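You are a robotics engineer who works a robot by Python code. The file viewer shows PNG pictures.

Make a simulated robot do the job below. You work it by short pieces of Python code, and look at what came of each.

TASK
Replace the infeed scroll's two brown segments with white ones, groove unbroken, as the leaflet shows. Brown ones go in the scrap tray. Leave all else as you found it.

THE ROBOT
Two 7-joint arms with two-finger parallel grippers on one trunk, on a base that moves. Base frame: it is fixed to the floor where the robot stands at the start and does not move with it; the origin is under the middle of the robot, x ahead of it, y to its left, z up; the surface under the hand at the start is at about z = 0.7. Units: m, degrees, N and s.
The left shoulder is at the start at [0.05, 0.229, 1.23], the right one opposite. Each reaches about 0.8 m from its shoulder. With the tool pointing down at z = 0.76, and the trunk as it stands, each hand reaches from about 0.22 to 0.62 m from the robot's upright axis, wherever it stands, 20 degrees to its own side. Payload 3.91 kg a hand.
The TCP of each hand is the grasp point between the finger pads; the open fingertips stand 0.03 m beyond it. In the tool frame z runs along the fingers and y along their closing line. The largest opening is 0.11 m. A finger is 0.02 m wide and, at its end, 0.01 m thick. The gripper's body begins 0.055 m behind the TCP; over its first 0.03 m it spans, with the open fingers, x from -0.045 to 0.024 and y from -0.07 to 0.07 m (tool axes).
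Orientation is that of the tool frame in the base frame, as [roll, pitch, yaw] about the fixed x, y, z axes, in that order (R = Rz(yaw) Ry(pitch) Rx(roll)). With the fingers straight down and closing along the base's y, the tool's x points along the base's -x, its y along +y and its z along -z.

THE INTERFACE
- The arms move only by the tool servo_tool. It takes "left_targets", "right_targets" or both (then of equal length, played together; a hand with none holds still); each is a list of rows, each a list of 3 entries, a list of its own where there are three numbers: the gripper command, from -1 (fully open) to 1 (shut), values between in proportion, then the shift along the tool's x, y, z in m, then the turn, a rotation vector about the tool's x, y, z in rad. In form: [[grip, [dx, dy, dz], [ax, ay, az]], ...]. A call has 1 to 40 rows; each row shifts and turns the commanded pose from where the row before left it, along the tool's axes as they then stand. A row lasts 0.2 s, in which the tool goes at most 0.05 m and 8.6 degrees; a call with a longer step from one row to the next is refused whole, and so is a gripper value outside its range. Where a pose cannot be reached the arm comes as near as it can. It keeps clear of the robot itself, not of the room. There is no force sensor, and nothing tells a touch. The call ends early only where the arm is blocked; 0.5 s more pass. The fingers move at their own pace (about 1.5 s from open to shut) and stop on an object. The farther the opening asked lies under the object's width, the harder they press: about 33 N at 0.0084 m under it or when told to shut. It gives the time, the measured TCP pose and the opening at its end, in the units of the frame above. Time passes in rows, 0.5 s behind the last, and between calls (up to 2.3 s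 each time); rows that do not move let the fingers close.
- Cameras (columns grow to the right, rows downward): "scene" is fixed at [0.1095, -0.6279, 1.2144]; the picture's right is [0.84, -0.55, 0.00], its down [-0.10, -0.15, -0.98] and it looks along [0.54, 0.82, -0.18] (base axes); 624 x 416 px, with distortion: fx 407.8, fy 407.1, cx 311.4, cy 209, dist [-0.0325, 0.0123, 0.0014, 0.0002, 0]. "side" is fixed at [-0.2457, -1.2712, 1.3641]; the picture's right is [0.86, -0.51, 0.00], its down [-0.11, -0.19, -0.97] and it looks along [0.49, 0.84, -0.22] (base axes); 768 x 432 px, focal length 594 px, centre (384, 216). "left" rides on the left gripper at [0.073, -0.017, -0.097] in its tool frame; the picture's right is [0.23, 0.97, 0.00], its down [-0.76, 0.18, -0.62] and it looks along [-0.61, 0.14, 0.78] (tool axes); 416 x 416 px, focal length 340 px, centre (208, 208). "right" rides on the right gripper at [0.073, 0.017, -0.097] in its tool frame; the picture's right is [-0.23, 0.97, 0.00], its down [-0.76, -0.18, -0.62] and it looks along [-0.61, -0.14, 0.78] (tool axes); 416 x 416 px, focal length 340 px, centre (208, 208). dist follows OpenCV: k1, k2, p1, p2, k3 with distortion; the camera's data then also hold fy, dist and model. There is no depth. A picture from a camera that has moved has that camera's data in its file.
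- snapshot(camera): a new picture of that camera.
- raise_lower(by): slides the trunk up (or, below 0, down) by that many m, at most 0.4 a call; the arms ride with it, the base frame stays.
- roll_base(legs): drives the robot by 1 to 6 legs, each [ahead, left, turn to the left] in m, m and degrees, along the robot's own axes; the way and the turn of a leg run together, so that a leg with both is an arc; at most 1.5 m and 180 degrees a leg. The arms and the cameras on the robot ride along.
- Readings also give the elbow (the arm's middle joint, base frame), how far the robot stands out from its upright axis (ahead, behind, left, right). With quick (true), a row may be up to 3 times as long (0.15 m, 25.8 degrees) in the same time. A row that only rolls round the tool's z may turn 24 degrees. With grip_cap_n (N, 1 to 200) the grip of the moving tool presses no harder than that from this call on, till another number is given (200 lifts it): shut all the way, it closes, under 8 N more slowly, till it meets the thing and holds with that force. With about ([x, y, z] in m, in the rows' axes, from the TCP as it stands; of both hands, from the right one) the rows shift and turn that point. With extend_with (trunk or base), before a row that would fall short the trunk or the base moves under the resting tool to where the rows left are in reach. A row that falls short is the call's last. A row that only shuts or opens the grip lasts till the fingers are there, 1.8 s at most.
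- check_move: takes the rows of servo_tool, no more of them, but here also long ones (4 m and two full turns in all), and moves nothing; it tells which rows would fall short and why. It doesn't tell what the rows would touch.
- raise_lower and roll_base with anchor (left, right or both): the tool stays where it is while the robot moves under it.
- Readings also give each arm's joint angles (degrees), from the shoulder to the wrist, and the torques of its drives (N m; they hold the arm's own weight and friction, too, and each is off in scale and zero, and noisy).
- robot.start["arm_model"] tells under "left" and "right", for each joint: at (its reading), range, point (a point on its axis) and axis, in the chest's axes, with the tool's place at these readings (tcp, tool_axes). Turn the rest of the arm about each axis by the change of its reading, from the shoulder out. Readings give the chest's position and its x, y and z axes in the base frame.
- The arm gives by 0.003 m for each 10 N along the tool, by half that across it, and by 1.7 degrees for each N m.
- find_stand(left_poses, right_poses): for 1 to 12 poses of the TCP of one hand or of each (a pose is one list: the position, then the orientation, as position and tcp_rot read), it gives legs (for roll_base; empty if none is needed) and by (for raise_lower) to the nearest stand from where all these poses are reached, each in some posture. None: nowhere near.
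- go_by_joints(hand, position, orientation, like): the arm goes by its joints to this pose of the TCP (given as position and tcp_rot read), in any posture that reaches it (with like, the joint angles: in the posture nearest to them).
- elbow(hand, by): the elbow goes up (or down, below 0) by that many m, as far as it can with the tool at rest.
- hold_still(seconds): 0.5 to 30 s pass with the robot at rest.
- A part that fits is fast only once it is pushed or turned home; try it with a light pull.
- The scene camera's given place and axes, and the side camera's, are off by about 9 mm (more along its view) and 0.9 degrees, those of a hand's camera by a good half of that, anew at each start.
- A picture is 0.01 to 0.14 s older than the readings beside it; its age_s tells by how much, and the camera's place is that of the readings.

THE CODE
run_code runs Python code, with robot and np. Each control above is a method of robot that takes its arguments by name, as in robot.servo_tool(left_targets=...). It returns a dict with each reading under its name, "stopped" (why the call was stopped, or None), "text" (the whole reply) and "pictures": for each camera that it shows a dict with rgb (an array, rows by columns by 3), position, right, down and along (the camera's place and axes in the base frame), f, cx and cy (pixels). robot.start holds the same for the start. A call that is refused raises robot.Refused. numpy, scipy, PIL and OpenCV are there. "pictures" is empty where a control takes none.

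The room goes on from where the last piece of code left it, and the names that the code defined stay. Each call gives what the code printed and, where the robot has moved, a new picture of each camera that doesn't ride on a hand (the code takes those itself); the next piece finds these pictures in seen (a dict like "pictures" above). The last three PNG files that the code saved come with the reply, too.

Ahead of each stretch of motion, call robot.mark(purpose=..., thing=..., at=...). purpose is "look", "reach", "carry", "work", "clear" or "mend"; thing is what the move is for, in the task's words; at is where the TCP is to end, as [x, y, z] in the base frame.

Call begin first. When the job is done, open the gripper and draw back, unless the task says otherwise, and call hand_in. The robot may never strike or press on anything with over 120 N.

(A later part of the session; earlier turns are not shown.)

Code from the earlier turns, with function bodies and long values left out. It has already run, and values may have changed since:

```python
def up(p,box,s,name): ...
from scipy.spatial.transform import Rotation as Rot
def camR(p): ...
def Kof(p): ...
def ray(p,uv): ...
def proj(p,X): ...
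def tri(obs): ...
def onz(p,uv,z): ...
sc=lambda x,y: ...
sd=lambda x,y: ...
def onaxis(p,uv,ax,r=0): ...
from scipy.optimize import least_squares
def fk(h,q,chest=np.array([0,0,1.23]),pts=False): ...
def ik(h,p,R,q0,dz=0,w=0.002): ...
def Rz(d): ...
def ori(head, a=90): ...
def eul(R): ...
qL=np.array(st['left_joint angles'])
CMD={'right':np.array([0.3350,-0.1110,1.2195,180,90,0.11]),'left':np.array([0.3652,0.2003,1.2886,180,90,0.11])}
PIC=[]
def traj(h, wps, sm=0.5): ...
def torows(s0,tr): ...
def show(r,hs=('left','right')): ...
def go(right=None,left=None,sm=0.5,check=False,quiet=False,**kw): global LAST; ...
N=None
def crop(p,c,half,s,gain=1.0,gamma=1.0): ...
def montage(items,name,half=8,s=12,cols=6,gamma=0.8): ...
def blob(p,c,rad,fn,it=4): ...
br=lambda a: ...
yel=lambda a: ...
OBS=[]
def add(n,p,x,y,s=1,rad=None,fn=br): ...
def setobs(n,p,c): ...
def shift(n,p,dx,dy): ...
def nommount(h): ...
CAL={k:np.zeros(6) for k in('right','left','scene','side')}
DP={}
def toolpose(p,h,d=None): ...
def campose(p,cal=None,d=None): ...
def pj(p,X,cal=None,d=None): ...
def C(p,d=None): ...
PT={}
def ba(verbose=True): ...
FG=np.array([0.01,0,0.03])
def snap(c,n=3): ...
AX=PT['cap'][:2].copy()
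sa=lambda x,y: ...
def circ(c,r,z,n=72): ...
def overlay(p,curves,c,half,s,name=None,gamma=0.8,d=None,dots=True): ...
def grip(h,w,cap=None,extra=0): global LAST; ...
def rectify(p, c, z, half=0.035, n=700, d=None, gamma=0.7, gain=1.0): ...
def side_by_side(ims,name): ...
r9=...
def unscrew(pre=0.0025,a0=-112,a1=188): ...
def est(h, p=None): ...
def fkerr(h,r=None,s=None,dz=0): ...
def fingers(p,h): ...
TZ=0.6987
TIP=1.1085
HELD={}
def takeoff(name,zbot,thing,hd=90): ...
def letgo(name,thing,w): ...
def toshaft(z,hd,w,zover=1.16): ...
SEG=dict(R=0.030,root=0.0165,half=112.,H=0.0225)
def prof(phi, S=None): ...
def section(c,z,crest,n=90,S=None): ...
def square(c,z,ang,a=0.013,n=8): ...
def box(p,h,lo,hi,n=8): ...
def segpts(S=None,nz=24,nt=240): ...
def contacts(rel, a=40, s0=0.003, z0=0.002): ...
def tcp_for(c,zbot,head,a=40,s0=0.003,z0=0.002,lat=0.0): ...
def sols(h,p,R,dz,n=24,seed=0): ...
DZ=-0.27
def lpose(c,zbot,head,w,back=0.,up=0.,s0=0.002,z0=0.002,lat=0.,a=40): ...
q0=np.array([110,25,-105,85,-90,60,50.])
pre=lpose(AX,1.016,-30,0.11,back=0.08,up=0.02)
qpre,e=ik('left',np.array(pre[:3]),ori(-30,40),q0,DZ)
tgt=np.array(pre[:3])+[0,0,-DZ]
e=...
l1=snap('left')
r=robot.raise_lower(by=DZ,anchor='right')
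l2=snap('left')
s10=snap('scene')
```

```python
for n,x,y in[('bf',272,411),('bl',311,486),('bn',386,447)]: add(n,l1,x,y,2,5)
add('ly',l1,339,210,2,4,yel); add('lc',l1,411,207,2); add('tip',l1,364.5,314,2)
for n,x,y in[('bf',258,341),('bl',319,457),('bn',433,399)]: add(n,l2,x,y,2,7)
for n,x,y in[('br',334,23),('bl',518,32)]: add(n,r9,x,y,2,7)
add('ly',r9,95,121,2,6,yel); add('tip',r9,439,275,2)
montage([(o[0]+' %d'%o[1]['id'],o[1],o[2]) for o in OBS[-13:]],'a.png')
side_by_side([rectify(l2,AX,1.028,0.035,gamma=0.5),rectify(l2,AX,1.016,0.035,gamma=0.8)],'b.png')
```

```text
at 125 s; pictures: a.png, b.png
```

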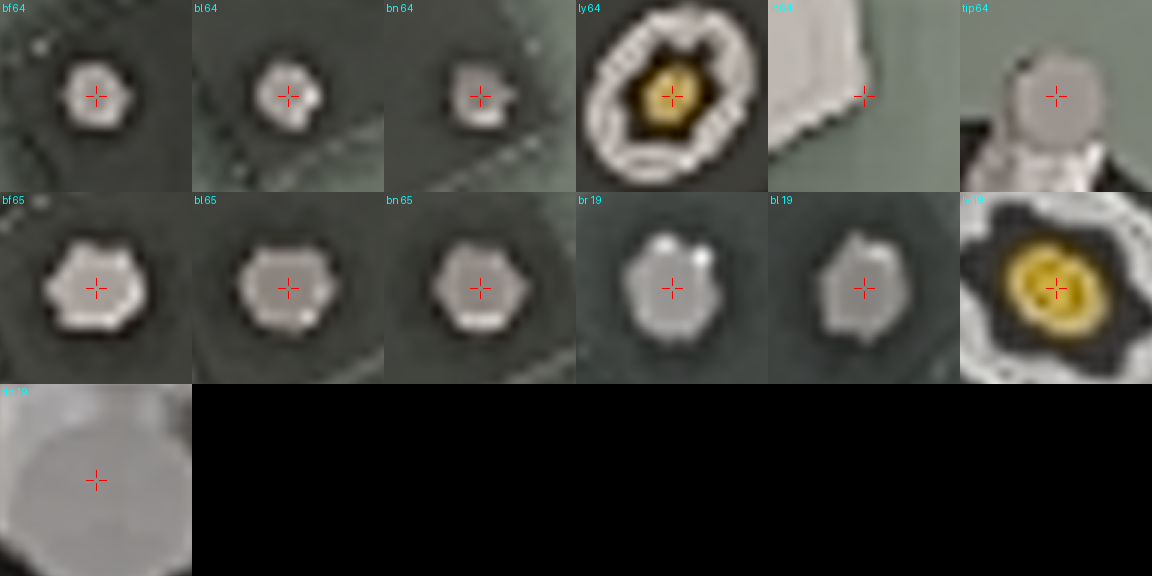

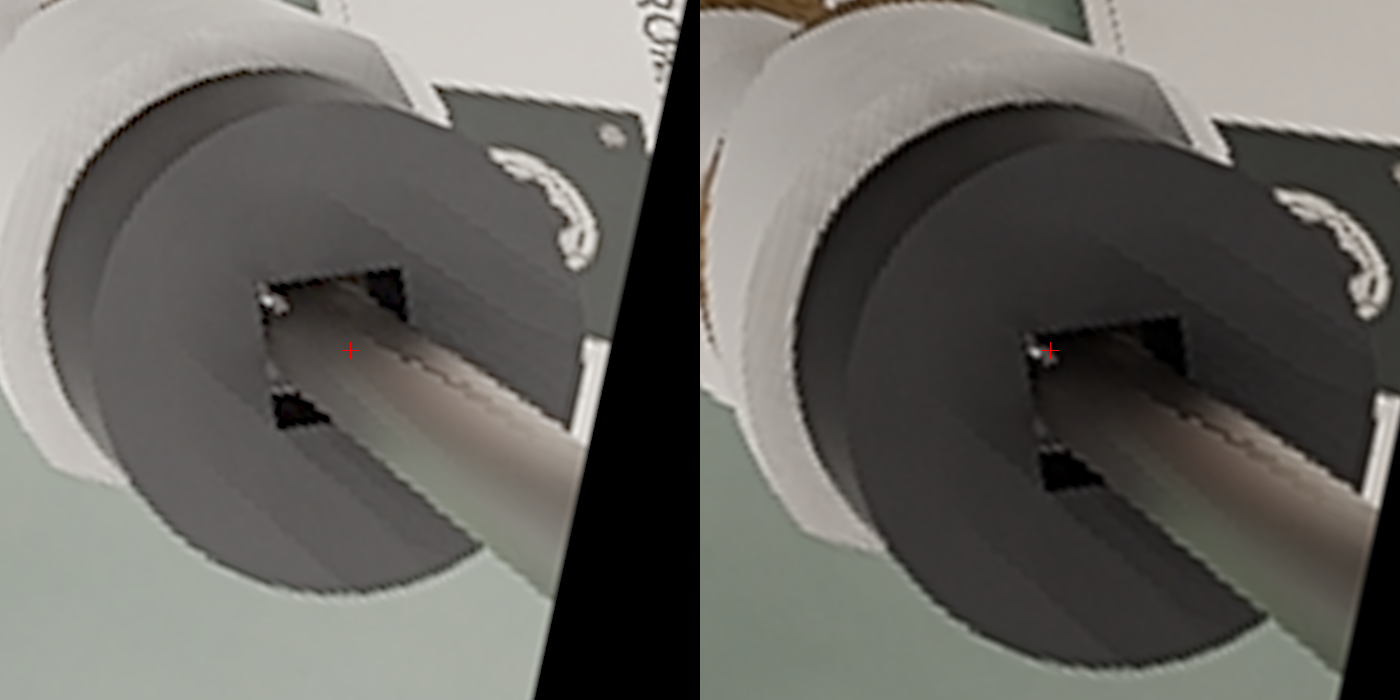

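```python
shift('tip',r9,10,35); shift('lc',l1,4,4); shift('bl',l1,-3,0); shift('bn',l1,0,-2); shift('tip',l1,2,2)
def ba(verbose=True):
    names=sorted({o[0] for o in OBS if o[0][0]!='f'})
    pics=sorted({o[1]['id'] for o in OBS if o[1]['cam'] in('left','right') and o[0][0]!='f'})
    for n in names:
        if n not in PT:
            ob=[(C(o[1]),o[2]) for o in OBS if o[0]==n]
            PT[n]=tri(ob)[0] if len(ob)>1 else onz(*ob[0],0.71)
    cams=list(CAL)
    x0=np.r_[np.concatenate([CAL[c] for c in cams]),np.zeros(6*len(pics)),np.concatenate([PT[n] for n in names]),FG]
    def un(x):
        cal={c:x[6*i:6*i+6] for i,c in enumerate(cams)}; k=24
        dp={i:x[k+6*j:k+6*j+6] for j,i in enumerate(pics)}; k+=6*len(pics)
        pt={n:x[k+3*j:k+3*j+3] for j,n in enumerate(names)}
        return cal,dp,pt,x[-3:]
    def res(x,raw=False):
        cal,dp,pt,fg=un(x); r=[]
        for n,p,c in OBS:
            if n[0]=='f':
                h=p['cam']; t,R=toolpose(p,h); w=p['read'][h+'_grip_width']
                X=t+R@np.array([(1 if n[2]=='+' else -1)*fg[0],(1 if n[1]=='+' else -1)*(w/2+fg[1]),fg[2]])
                r.append((pj(p,X,cal)[0]-c)/(1 if raw else 0.5))
            else: r.append((pj(p,pt[n],cal,dp.get(p['id']))[0]-c)/(1 if raw else 0.35))
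        if raw: return r
        for c in cams: r.append(cal[c]/(np.r_[[0.003]*3,[0.006]*3] if c in('left','right') else np.r_[[0.007]*3,[0.011]*3]))
        for i in pics:
            p=PIC[i]; h=p['cam']; t,R=toolpose(p,h)
            rr=Rot.from_matrix(Rot.from_euler('xyz',p['read'][h+'_tcp_rot'],degrees=True).as_matrix()@R.T).as_rotvec()
            r.append((dp[i][3:]-rr)/0.002); r.append((dp[i][:3]-(np.array(p['read'][h+'_position'])-t))/0.0009)
            if i<=7: r.append(dp[i][:3]/0.0005)
        r.append((fg-[0.01,0,0.03])/[0.001,0.0005,0.0005])
        for n in names: r.append((pt[n]-PT[n])/1.0)
        r.append(np.array([pt[n][2]-pt['bn'][2] for n in('bl','br','bf')])/0.0002)
        r.append((pt['bn']+pt['bf']-pt['bl']-pt['br'])[:2]/0.0002)
        r.append(((pt['bn']+pt['bf'])/2-pt['cap'])[:2]/0.0004); r.append((pt['tip']-pt['cap'])[:2]/0.0002)
        r.append((pt['cap']-[0.5388,-0.0132,1.115])/0.0002)
        return np.concatenate(r)
    s=least_squares(res,x0,x_scale=0.001,loss='soft_l1',f_scale=2)
    cal,dp,pt,fg=un(s.x); CAL.update(cal); DP.update(dp); PT.update(pt); FG[:]=fg
    sd_=np.sqrt(np.diag(np.linalg.inv(s.jac.T@s.jac))); sc_,_,sp,_=un(sd_)
    if verbose:
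        for c in cams: print(c,np.round(CAL[c][:3]*1e3,2),np.round(np.degrees(CAL[c][3:]),2),'+-',np.round(sc_[c][:3]*1e3,2),np.round(np.degrees(sc_[c][3:]),2))
        for n in names: print(n,PT[n],np.round(sp[n]*1e3,2))
        print('fg',FG); print([(o[0],o[1]['id'],np.round(r,1).tolist()) for o,r in zip(OBS,res(s.x,True)) if np.abs(r).max()>0.5])
        print({i:np.round(np.r_[d[:3]*1e3,np.degrees(d[3:])],2).tolist() for i,d in dp.items()})
CAL0={k:v.copy() for k,v in CAL.items()}
PT['tip']=np.r_[AX,TIP]
ba()
d=PT['bf']-PT['bl']+PT['br']-PT['bn']; print('plate angle',np.degrees(np.arctan2(d[1],d[0])))
cv=[circ(AX,0.025,1.028),circ(AX,0.025,1.016),square(AX,1.028,7.3,0.0145),section(AX,1.016,142.3),section(AX,0.9935,52.3),section(AX,0.971,-37.7),section(AX,0.9485,-127.7)]
side_by_side([overlay(l2,cv,(210,85),85,5,d=DP[l2['id']],gamma=0.7),overlay(s10,cv[:2]+fingers(s10,'left'),(305,220),50,8)],'a.png')
```

```text
right [ 0.96 -4.94  1.72] [ 0.9  -0.39 -0.24] +- [0.43 0.25 0.62] [0.08 0.09 0.08]
left [ 2.43  2.37 -0.86] [-0.35 -0.05 -0.26] +- [0.41 0.3  0.64] [0.09 0.09 0.1 ]
scene [ 2.26  3.9  -3.55] [-0.59 -0.56 -0.52] +- [3.46 3.85 4.35] [0.35 0.26 0.1 ]
side [-1.35 -0.92  0.51] [ 0.18 -0.12 -0.04] +- [5.66 5.57 5.95] [0.23 0.22 0.14]
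bf [0.5786 0.0384 0.7141] [0.46 0.42 1.43]
bl [0.487  0.0264 0.714 ] [0.4  0.42 1.43]
bn [ 0.4988 -0.0649  0.7141] [0.4  0.43 1.42]
br [ 0.5904 -0.0529  0.7141] [0.47 0.44 1.43]
cap [ 0.5388 -0.0132  1.115 ] [0.17 0.17 0.19]
lc [ 0.7626 -0.1998  0.7013] [1.09 0.87 1.9 ]
ly [ 0.7649 -0.1061  0.7428] [0.96 0.65 1.65]
tb [ 1.0092 -0.4777  0.6994] [8.6  5.58 7.87]
tip [ 0.5388 -0.0131  1.1088] [0.25 0.25 1.29]
fg [0.0096 0.0005 0.0299]
[('f++', 7, [-0.7, 0.5]), ('f+-', 7, [0.5, -0.7]), ('f-+', 1, [-0.0, -0.6]), ('f--', 1, [0.1, 0.6])]
{0: [-0.07, 0.06, 0.12, -0.01, 0.12, 0.02], 1: [-0.03, 0.17, -0.12, -0.01, -0.05, 0.1], 4: [0.15, 0.24, -0.01, 0.2, 0.07, 0.09], 7: [-0.15, -0.04, -0.14, -0.01, -0.06, -0.02], 19: [-0.5, -0.38, 0.48, -0.08, 0.38, 0.09], 64: [-0.18, 0.37, -0.16, 0.2, -0.05, -0.05], 65: [0.49, 0.37, 1.31, 0.16, 0.05, -0.06]}
plate angle 7.467467605772198
at 125 s; pictures: a.png
```

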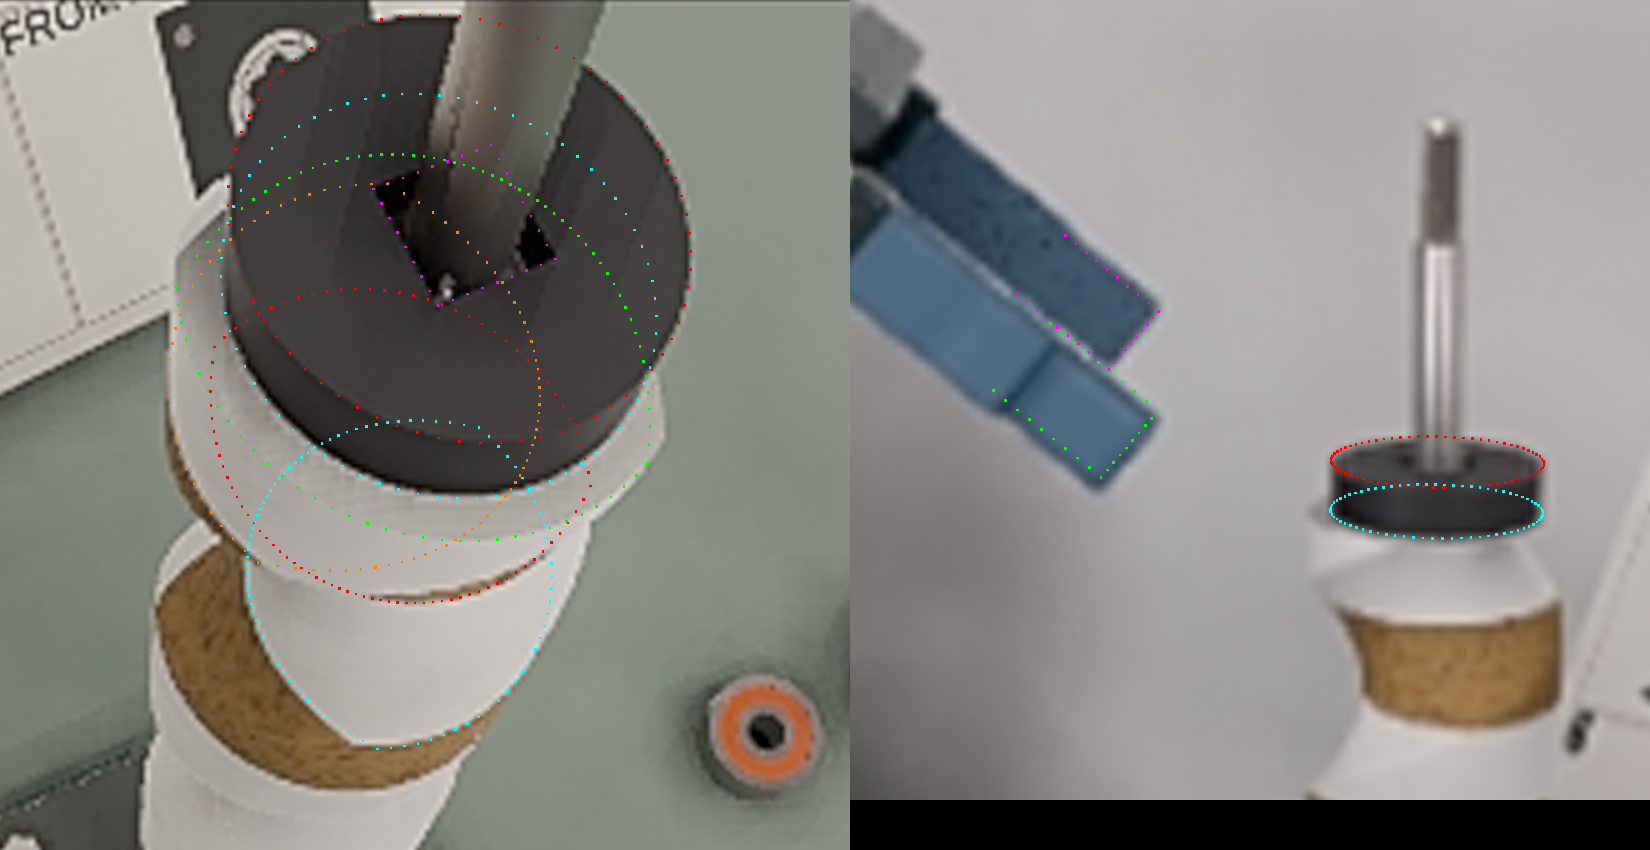

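```python
CMD['left'][:3]+=DP[l2['id']][:3]
SQ=7.4
g=lpose(AX,1.016,-30,0.068)
wp=[(lpose(AX,1.016,-30,0.072,back=0.025,up=0.004),0.09),(g,0.05)]
robot.mark(purpose='reach',thing='black collar',at=[float(v) for v in g[:3]])
go(left=wp,sm=0.4)
l3=snap('left'); s11=snap('scene')
cv=[circ(AX,0.025,1.028),circ(AX,0.025,1.016),square(AX,1.028,SQ,0.0145),circ(AX,0.006,1.079,24)]
side_by_side([overlay(l3,cv,(208,150),110,3.6,gamma=0.7),overlay(s11,cv[:2]+fingers(s11,'left'),(315,200),50,8)],'a.png')
```

```text
left cmd [  0.5262  -0.006    1.0449 -30.      40.       0.068 ] | err mm [ 0.3 -0.5 -1.3] deg [-0.05 -0.09 -0.  ] w 0.0683
   q [125.0, 25.0, -95.9, 96.2, -93.6, 59.3, 49.6] tq [12.14, 0.67, 5.98, -2.27, -0.51, -0.5, 0.1]
   t 127.1 chest [0.0006, -0.0011, 0.9606] stopped None
at 127 s; pictures: scene, side, a.png
```

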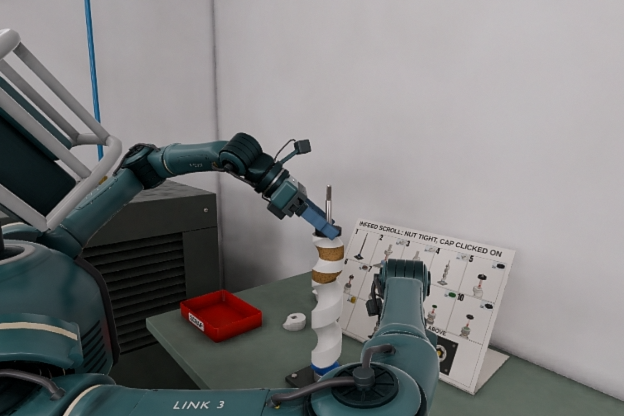

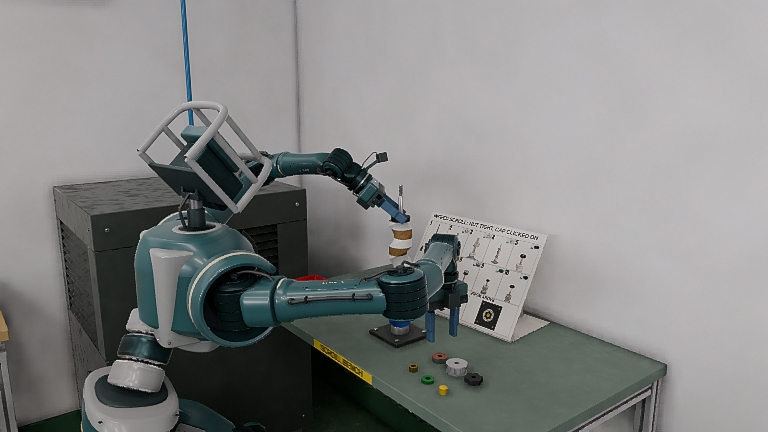

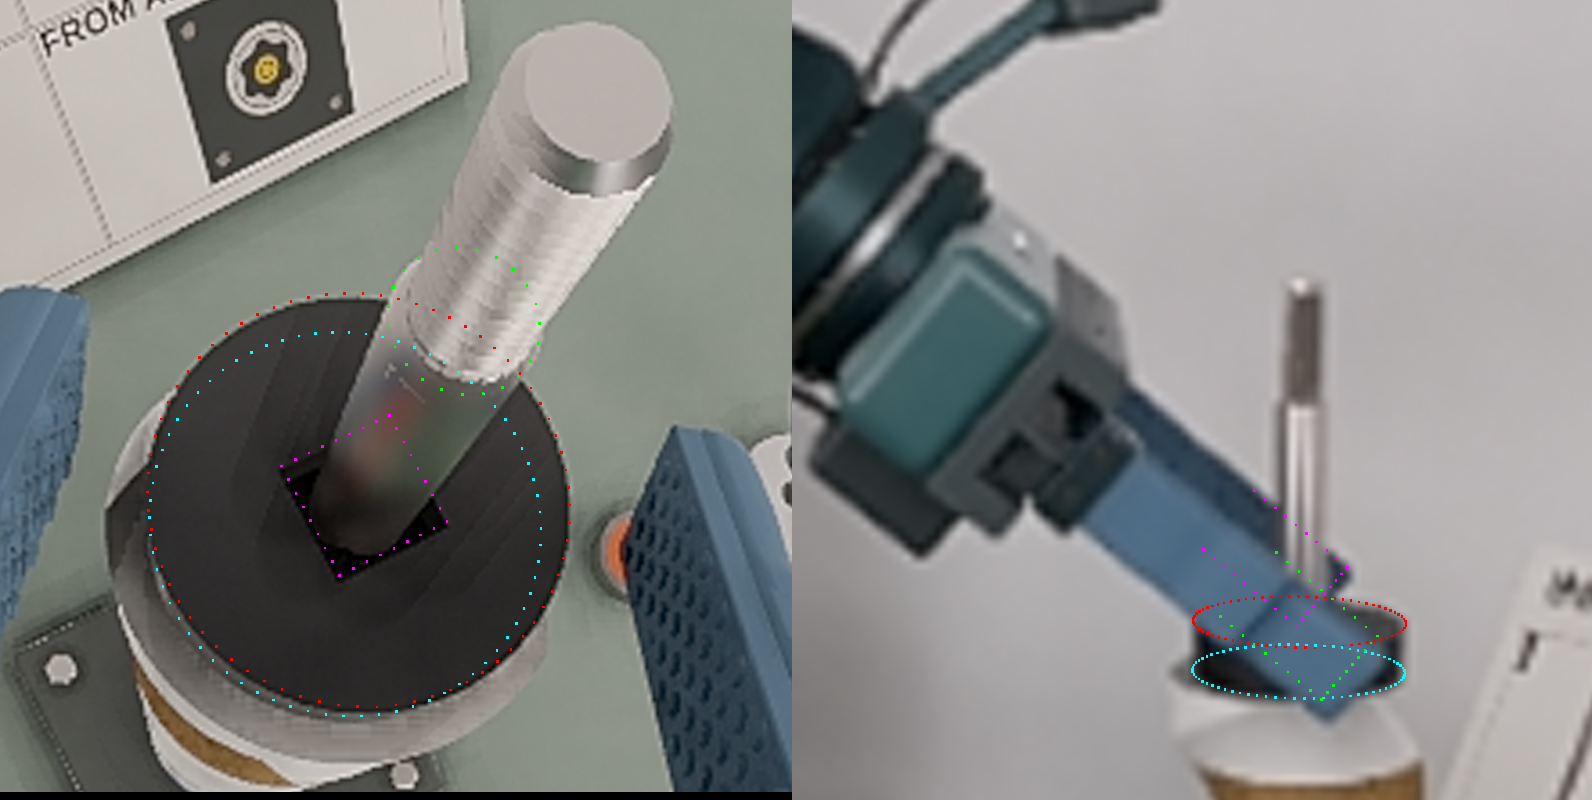

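```python
LSP={'collar':((0.435,0.135),-50),'W1':((0.615,0.125),-20),'W2':((0.525,0.135),-25)}
c,hd=LSP['collar']; fin=lpose(c,TZ,hd,0.0)
robot.mark(purpose='carry',thing='black collar',at=[float(v) for v in fin[:3]])
grip('left',0.0)
HELD['collar']={'on':snap('left')}
z0_=CMD['left'][2]
go(left=[([N,N,z0_+0.015,N,N,N],0.03),([N,N,z0_+(TIP-1.016)+0.012,N,N,N],0.09)],sm=0.4)
l4=snap('left'); s12=snap('scene'); HELD['collar']['over']=l4
side_by_side([crop(HELD['collar']['on'],(208,150),110,3.3,gamma=0.6),crop(l4,(208,170),110,3.3,gamma=0.6)],'a.png')
cv=[section(AX,1.016,SQ+135),square(AX,1.016,SQ,0.014)]
overlay(s12,cv,(329,205),50,9,'b.png')
```

```text
left cmd [  0.5262  -0.006    1.0449 -30.      40.       0.    ] | err mm [-1.5  1.3 -0.7] deg [ 0.06 -0.03 -0.22] w 0.0484
   q [125.1, 25.0, -95.8, 96.1, -93.4, 59.6, 49.4] tq [11.08, 0.27, 5.32, -1.46, -0.32, -0.34, 0.11]
   t 128.2 chest [0.0005, -0.0011, 0.9606] stopped None
left cmd [  0.5262  -0.006    1.1494 -30.      40.       0.    ] | err mm [-0.  -0.6 -0.9] deg [-0.09 -0.29 -0.02] w 0.0484
   q [131.3, 19.9, -89.6, 79.6, -82.2, 68.6, 37.0] tq [12.84, 0.93, 5.22, -2.45, -0.47, -0.64, 0.04]
   t 130.6 chest [0.0006, -0.0011, 0.9609] stopped None
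at 131 s; pictures: scene, side, a.png, b.png
```

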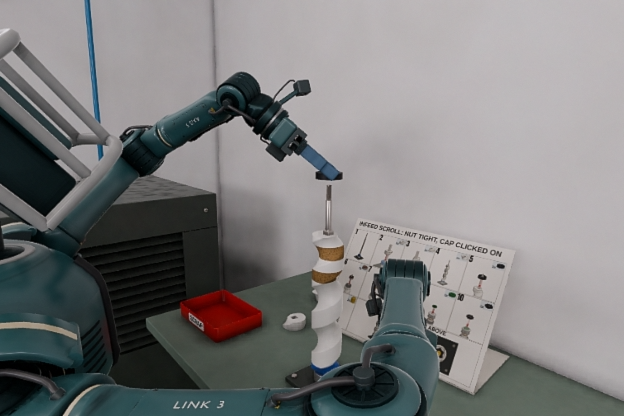

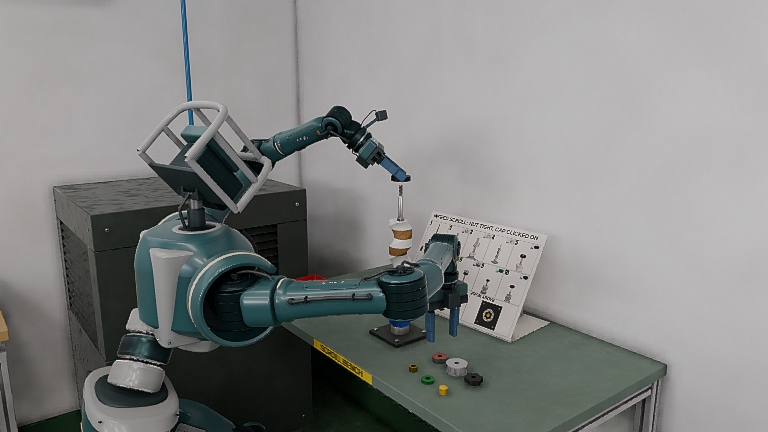

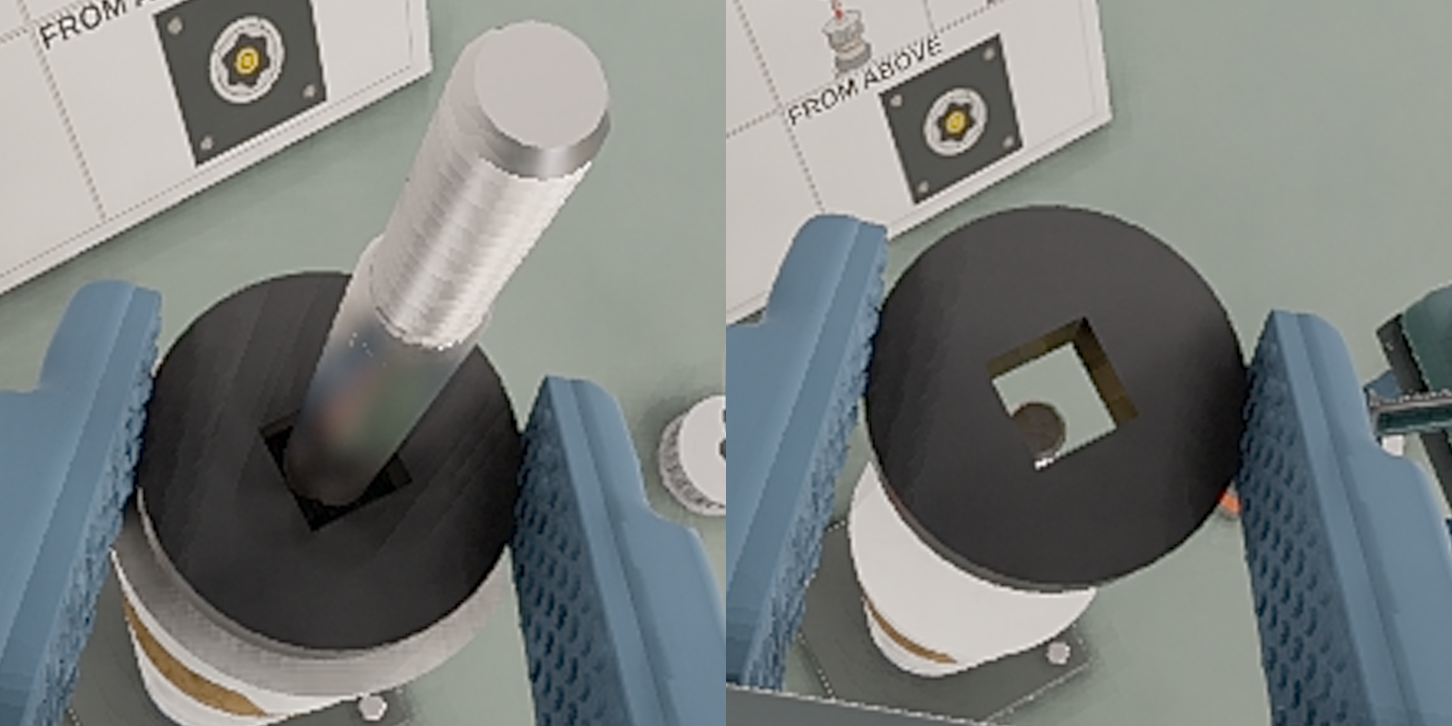

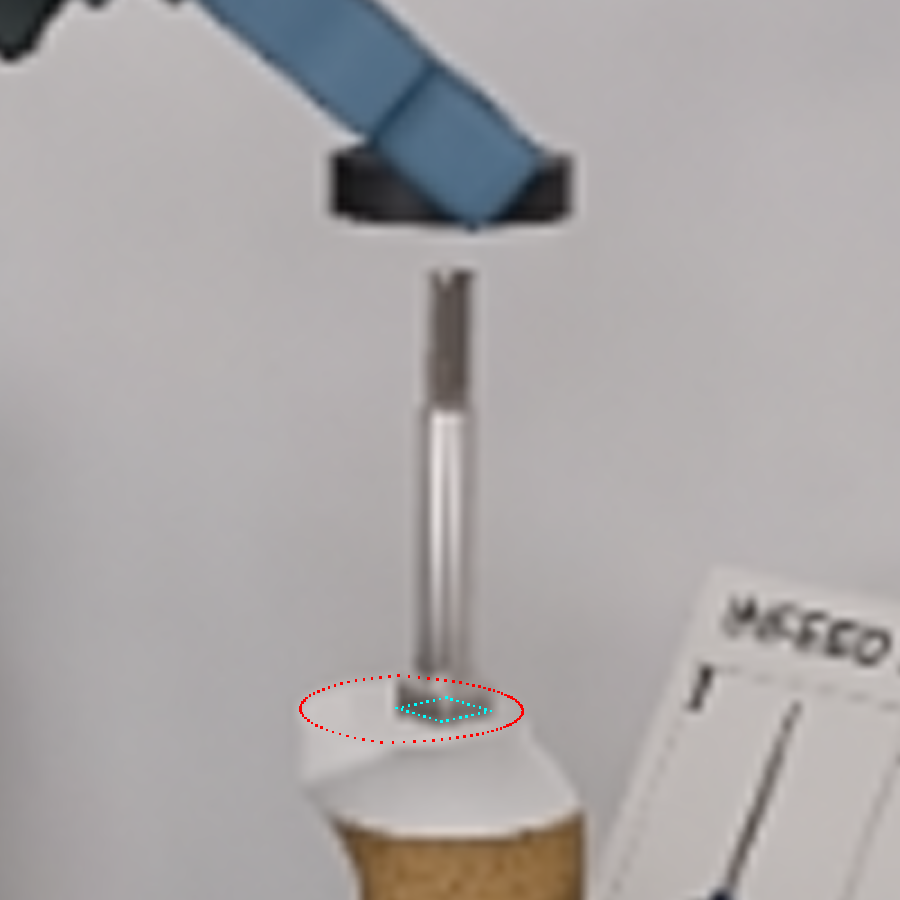

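```python
def runL(wp,sm=0.5,**kw):
    rr=go(left=wp,check=True,sm=sm); assert 'every row' in rr['text']
    return go(left=wp,sm=sm,**kw)
wp=[(lpose((0.50,0.10),1.125,-40,0.0),0.2),(lpose(c,TZ+0.06,hd,0.0),0.24),(lpose(c,TZ+0.009,hd,0.0),0.12),(lpose(c,TZ+0.0003,hd,0.0),0.025)]
runL(wp)
HELD['collar']['down']=snap('left'); s13=snap('scene')
side_by_side([up(HELD['collar']['down'],None,1.8,'x.png'),overlay(s13,[circ(c,0.025,TZ)]+fingers(s13,'left'),pj(s13,[*c,0.73])[0],45,8)],'a.png')
```

```text
18 rows; every row is in reach
left cmd [  0.4256   0.1461   0.7279 -50.      40.       0.    ] | err mm [-2.  -0.8 -1.6] deg [-0.2   0.08  0.07] w 0.0484
   q [81.8, 67.0, -105.5, 128.0, -131.6, 26.9, 31.2] tq [8.65, 0.92, 5.79, 2.34, -0.24, -0.76, 0.11]
   t 134.4 chest [0.0008, -0.0002, 0.9615] stopped None
at 134 s; pictures: scene, side, x.png, a.png
```

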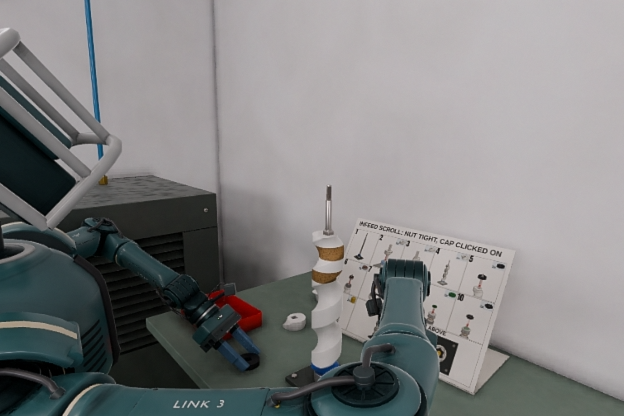

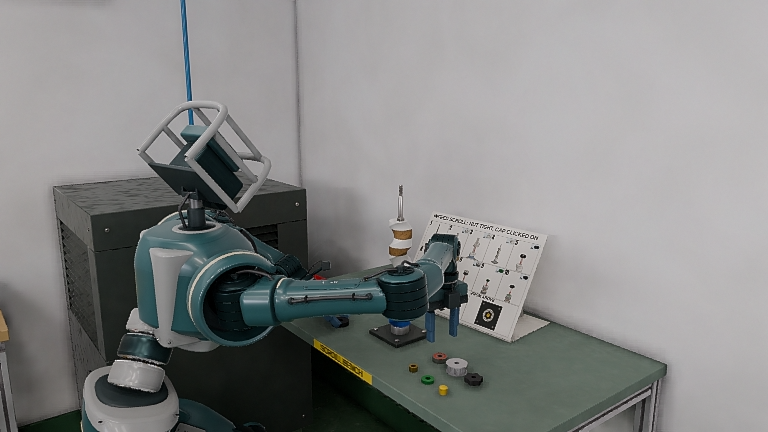

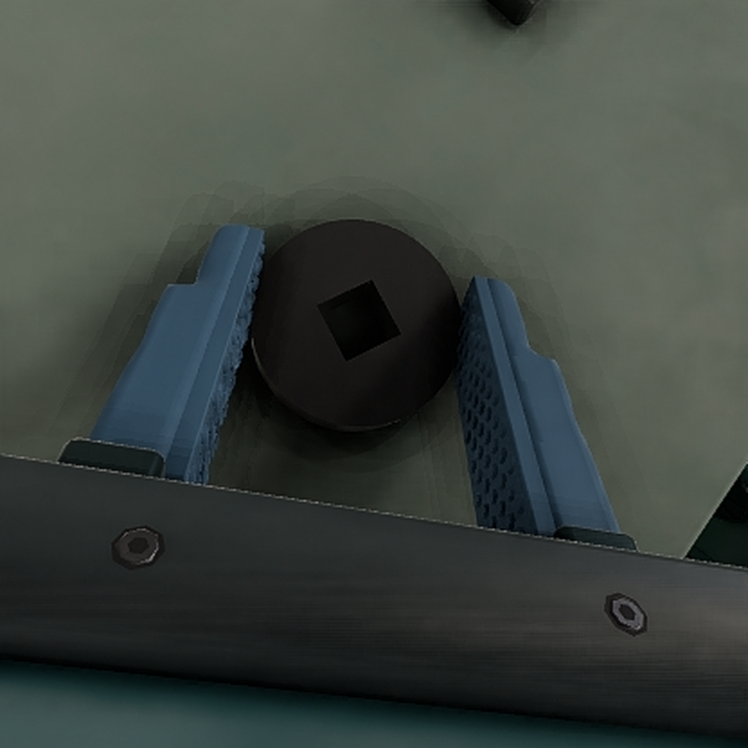

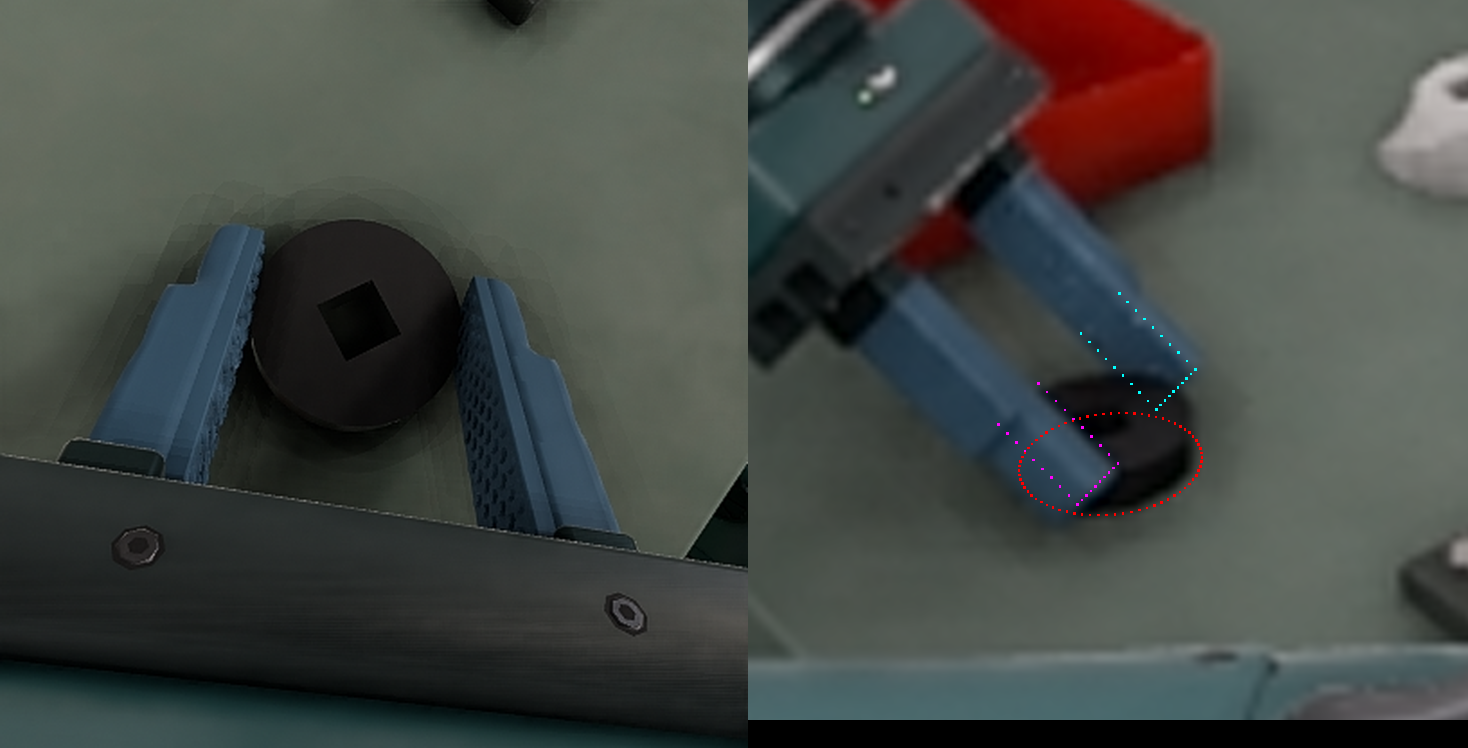

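```python
robot.mark(purpose='clear',thing='black collar',at=[float(v) for v in CMD['left'][:3]])
grip('left',0.066); HELD['collar']['free']=snap('left')
ZB={'W1':0.9935,'B1':0.971,'W2':0.9485,'B2':0.926}
g=lpose(AX,ZB['W1'],-3,0.072,lat=0.0045)
robot.mark(purpose='reach',thing='top white segment',at=[float(v) for v in g[:3]])
wp=[(lpose(c,TZ+0.05,hd,0.07),0.14),(lpose((0.45,0.07),0.96,-25,0.078),0.24),(lpose(AX,ZB['W1'],-3,0.078,back=0.06,up=0.02,lat=0.0045),0.2)]
runL(wp)
l5=snap('left')
cv=[section(AX,1.016,SQ+135),square(AX,1.016,SQ,0.0145)]
side_by_side([overlay(l5,cv,(200,100),100,3.5,gamma=1.0),rectify(l5,AX,1.016,0.035,gamma=1.2)],'a.png')
side_by_side([crop(HELD['collar'][k],(200,180),70,5,gamma=0.5) for k in('down','free')],'b.png')
```

```text
left cmd [  0.4256   0.1461   0.7279 -50.      40.       0.066 ] | err mm [-1.9 -0.8 -1.5] deg [-0.2   0.08  0.07] w 0.0665
   q [81.8, 67.0, -105.5, 128.0, -131.6, 26.9, 31.3] tq [8.59, 1.19, 5.17, 2.59, -0.16, -0.66, 0.05]
   t 134.9 chest [0.0008, -0.0002, 0.9615] stopped None
12 rows; every row is in reach
left cmd [ 0.4646 -0.0048  1.0424 -3.     40.      0.078 ] | err mm [-1.1 -1.  -0.1] deg [-0.33 -0.08  0.22] w 0.0782
   q [125.2, 17.0, -87.8, 104.2, -104.0, 89.1, 85.2] tq [12.03, 2.0, 4.84, -2.09, -0.85, -0.08, 0.14]
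   t 137.7 chest [0.0002, -0.0001, 0.9597] stopped None
at 138 s; pictures: scene, side, a.png, b.png
```

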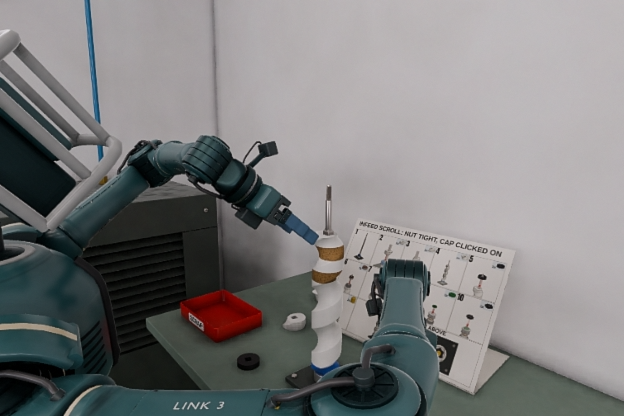

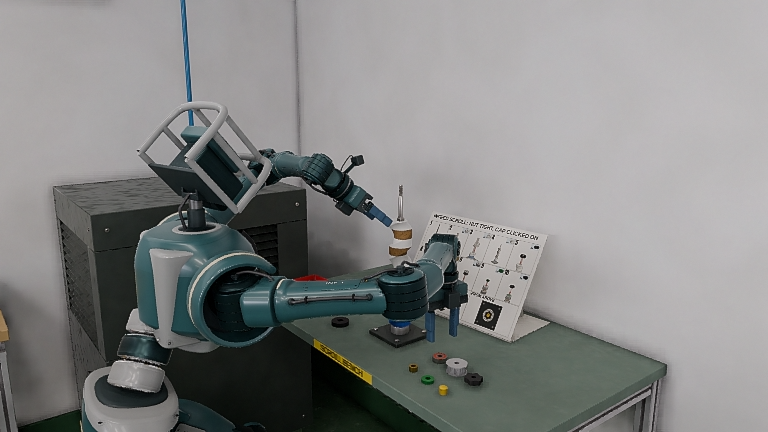

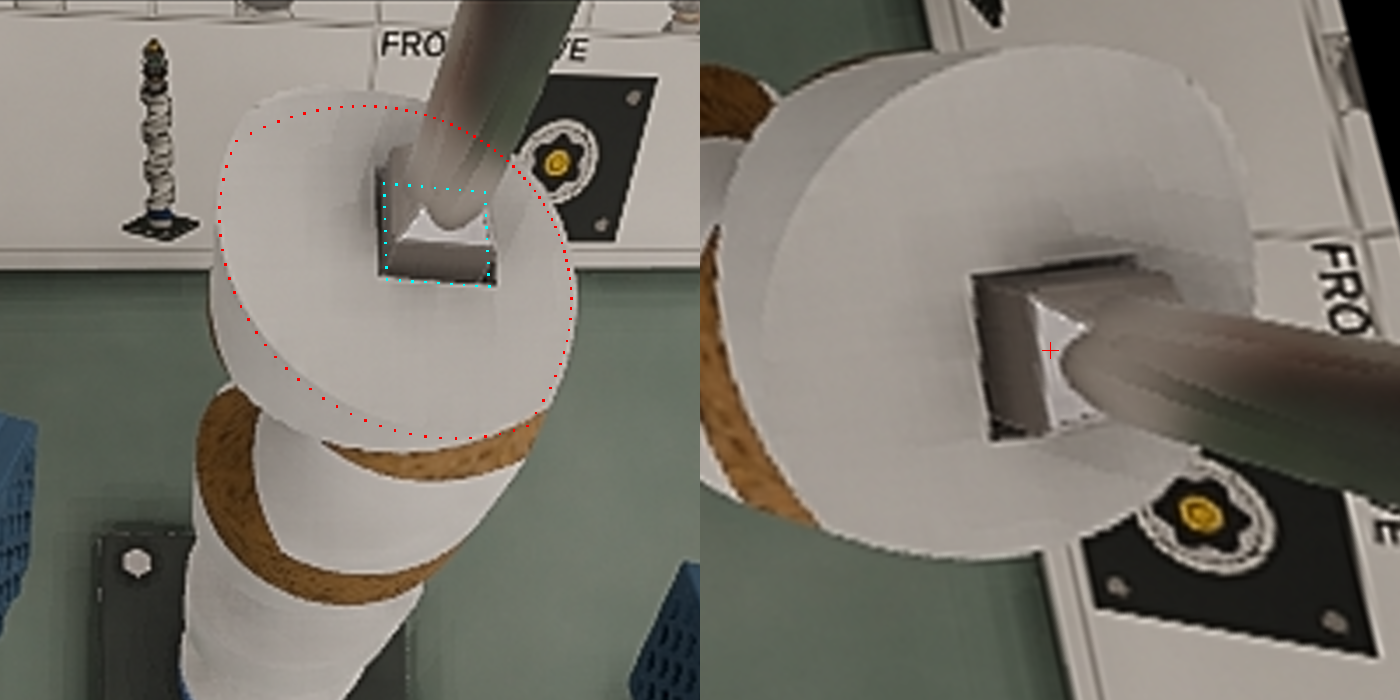

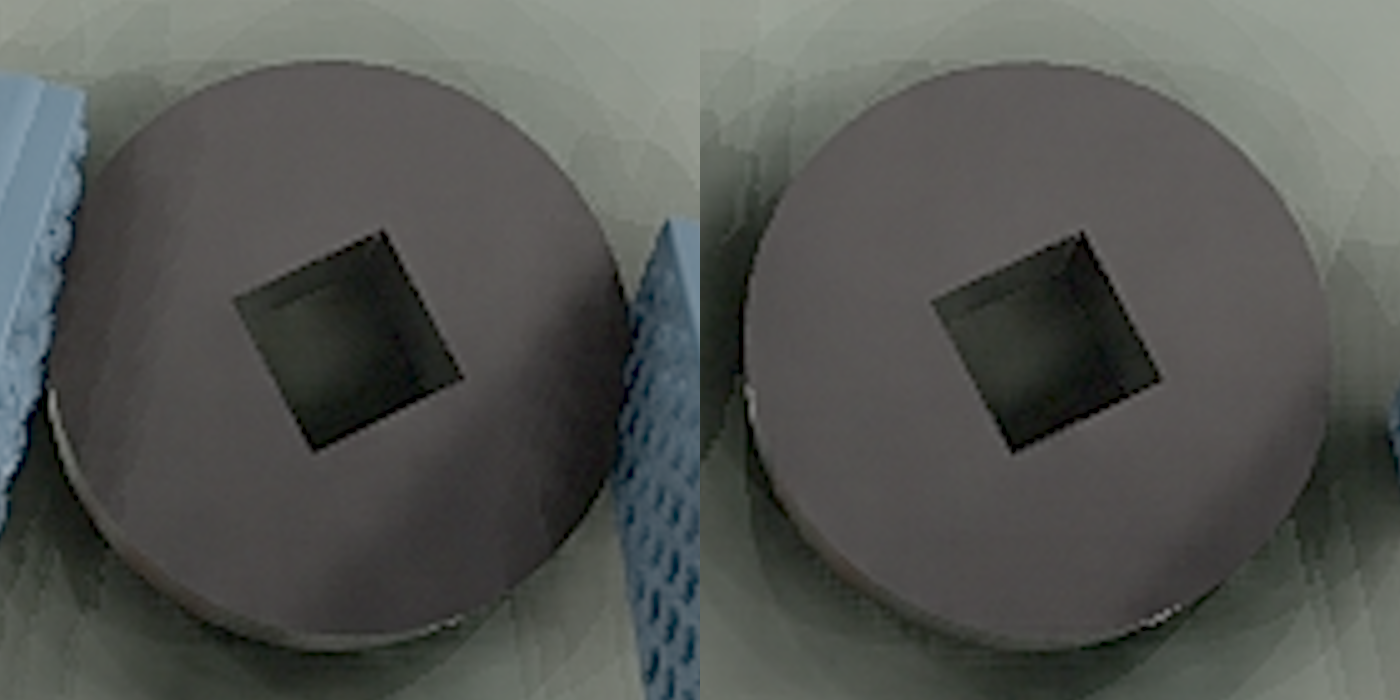

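```python
from scipy.ndimage import map_coordinates, gaussian_filter
def fitedges(p,fn,x0,sig,search=(5,2.5,1.5),thr=3.0,d=None,chan=None):
    # fn(x)-> list of (ordered 3D points, closed?, mask or None); fits x so that the curves lie on image edges
    a=np.asarray(p['rgb'],float); a=255*(a/255)**0.7
    a=np.stack([gaussian_filter(a[...,i],0.5) for i in range(3)],-1); x0=np.array(x0,float); x=x0.copy(); sig=np.array(sig,float)
    def allp(x): return [pj(p,c[0],None,d) for c in fn(x)]
    for L in search:
        U=allp(x); T=[];Nn=[];K=[]
        for u,c in zip(U,fn(x)):
            t=(np.roll(u,-1,0)-np.roll(u,1,0)) if c[1] else np.gradient(u,axis=0)
            n=np.c_[t[:,1],-t[:,0]]; n/=np.linalg.norm(n,axis=1)[:,None]+1e-9
            ss=np.arange(-L-1,L+1.01,0.25); q=u[:,None]+ss[None,:,None]*n[:,None]-0.5
            v=np.stack([map_coordinates(a[...,i],[q[...,1],q[...,0]],order=1,mode='nearest') for i in range(3)],-1)
            g=np.linalg.norm(v[:,6:]-v[:,:-6],axis=-1)/1.5/np.sqrt(3); sc=ss[3:-3]
            k=np.argmax(g*np.exp(-0.5*(sc/(1.3*L))**2),1); ok=(g[np.arange(len(u)),k]>thr)&(k>0)&(k<len(sc)-1)
            off=np.array([ (lambda lo,hi,gg:(gg[lo:hi]**3*sc[lo:hi]).sum()/((gg[lo:hi]**3).sum()+1e-9))(max(0,kk-4),kk+5,gg) for kk,gg in zip(k,g)])
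            ok&=(u>2).all(1)&(u[:,0]<a.shape[1]-2)&(u[:,1]<a.shape[0]-2)
            if c[2] is not None: ok&=c[2]
            T.append(u+off[:,None]*n);Nn.append(n);K.append(ok)
        T=np.vstack(T);Nn=np.vstack(Nn);K=np.concatenate(K)
        def f(y):
            xx=x0+y*sig; return np.r_[((np.vstack(allp(xx))-T)*Nn).sum(1)[K]/0.35,y*0.5]
        s=least_squares(f,(x-x0)/sig,loss='cauchy',f_scale=1.5); x=x0+s.x*sig
    rs=s.fun[:K.sum()]*0.35
    return x,dict(n=int(K.sum()),inl=int((np.abs(rs)<0.6).sum()),med=round(float(np.median(np.abs(rs))),2))
def sqsides(c,z,ang,a,n=9,trim=0.15):
    cs=[np.array(c[:2])+np.array([np.cos(np.radians(ang+45+90*k)),np.sin(np.radians(ang+45+90*k))])*a/np.sqrt(2) for k in range(5)]
    return [np.c_[np.linspace(p+(q-p)*trim,q-(q-p)*trim,n),np.full(n,z)] for p,q in zip(cs[:-1],cs[1:])]
def fn(x):
    S_=dict(SEG,root=x[4],half=x[5]); c=AX+x[:2]; z=1.016+x[2]
    sec=section(c,z,x[3],120,S_); ang=np.degrees(np.arctan2(sec[:,1]-c[1],sec[:,0]-c[0]))
    m=~((ang>-45)&(ang<15))
    sq=sqsides(c,z,x[7],x[6])
    return [(sec,True,m),(sq[0],False,None),(sq[1],False,None),(sq[2][:3],False,None)]
x,info=fitedges(l5,fn,[0.001,0,0,141,0.0172,104.5,0.0164,7.4],[0.002,0.002,0.002,5,0.002,8,0.001,3],thr=1.5); print(x,info)
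overlay(l5,[c[0] for c in fn(x)],(213,75),62,8,'a.png',gamma=1.2)
```

```text
[  0.0006   0.0004   0.0012 142.3007   0.017  105.6751   0.0167   7.3231] {'n': 112, 'inl': 105, 'med': 0.13}
at 138 s; pictures: a.png
```

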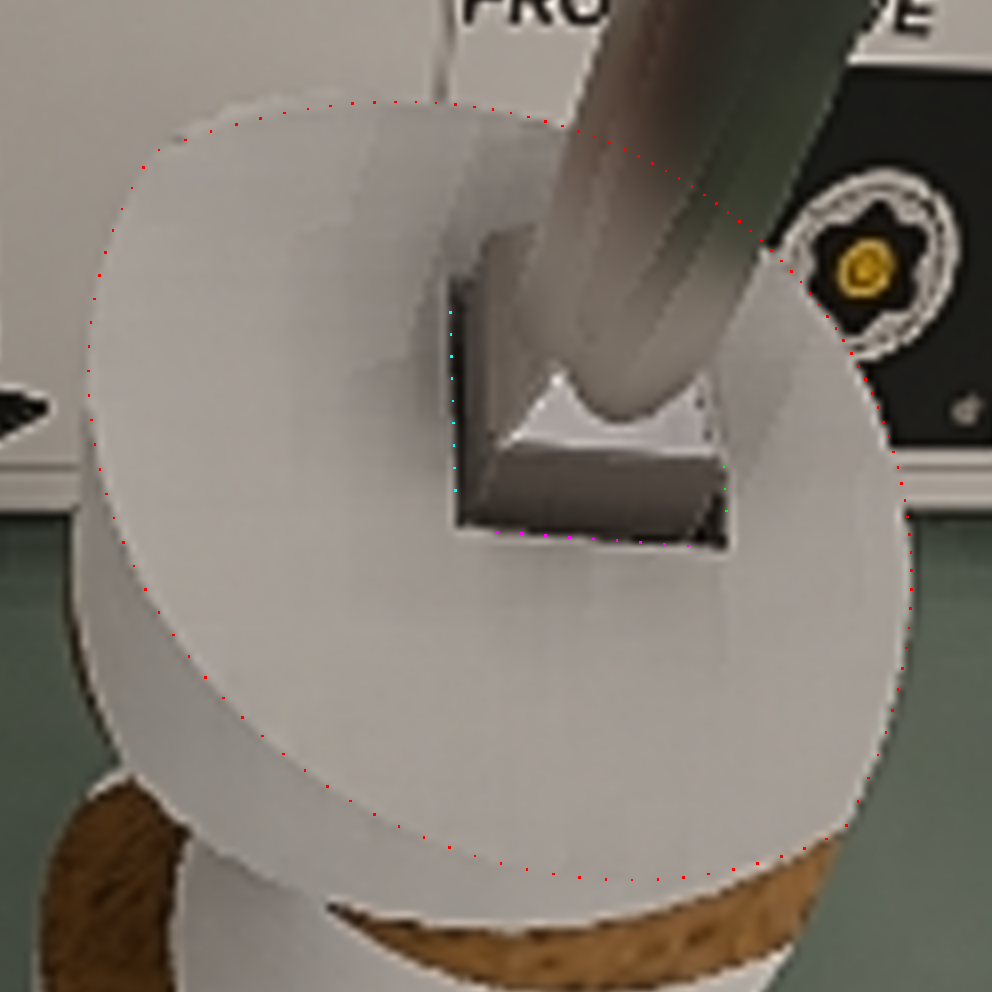

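```python
SEG.update(root=0.017,half=105.5); SP=segpts(); HOLE=0.0166
CMD['left'][:3]+=np.array([-0.0007,-0.0006,-0.0008])
def latfor(rel):
    a,b=contacts(rel,s0=0.002); print('rel',rel,a,b); return (a[0]-b[0])/2000,(a[0]+b[0])/1000
MID={'W1':SQ+90,'B1':SQ,'W2':SQ-90,'B2':SQ-180}
lat,wd=latfor(-3-MID['W1'])
g=lpose(AX,ZB['W1'],-3,0.070,lat=lat)
go(left=[(lpose(AX,ZB['W1'],-3,0.072,back=0.02,up=0.004,lat=lat),0.09),(g,0.05)],sm=0.4)
a=snap('left')
robot.mark(purpose='carry',thing='top white segment',at=[float(v) for v in lpose(LSP['W1'][0],TZ,-20,0,lat=lat)[:3]])
grip('left',0.0)
b=snap('left'); HELD['W1']={'on':b,'lat':lat}; s=snap('scene')
cv=[section(AX,1.016,SQ+135),square(AX,1.016,SQ,HOLE),circ(AX,0.004,TIP,24)]
side_by_side([overlay(a,cv,(208,160),110,3.3,gamma=1.0),overlay(b,cv,(208,160),110,3.3,gamma=1.0)],'a.png')
overlay(s,fingers(s,'left'),(320,230),40,9,'b.png')
```

```text
rel -100.4 (np.float64(30.0), [0.2, 2.9, 22.5]) (np.float64(21.5), [-9.7, 22.5, 22.5])
left cmd [ 0.5245 -0.0082  1.0224 -3.     40.      0.07  ] | err mm [ 0.2 -0.3  1. ] deg [-0.25  0.11 -0.21] w 0.0698
   q [121.1, 15.3, -92.1, 95.0, -108.3, 82.1, 78.9] tq [12.63, 2.34, 5.73, -1.59, -0.8, -0.2, 0.09]
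   t 139.5 chest [0.0002, -0.0001, 0.9596] stopped None
left cmd [ 0.5245 -0.0082  1.0224 -3.     40.      0.    ] | err mm [ 0.2 -0.3  1.1] deg [-0.19  0.11 -0.23] w 0.0501
   q [121.1, 15.3, -92.1, 95.1, -108.3, 82.2, 79.0] tq [12.9, 2.03, 5.64, -2.04, -0.7, -0.18, 0.05]
   t 140.6 chest [0.0002, -0.0001, 0.9596] stopped None
at 141 s; pictures: scene, side, a.png, b.png
```

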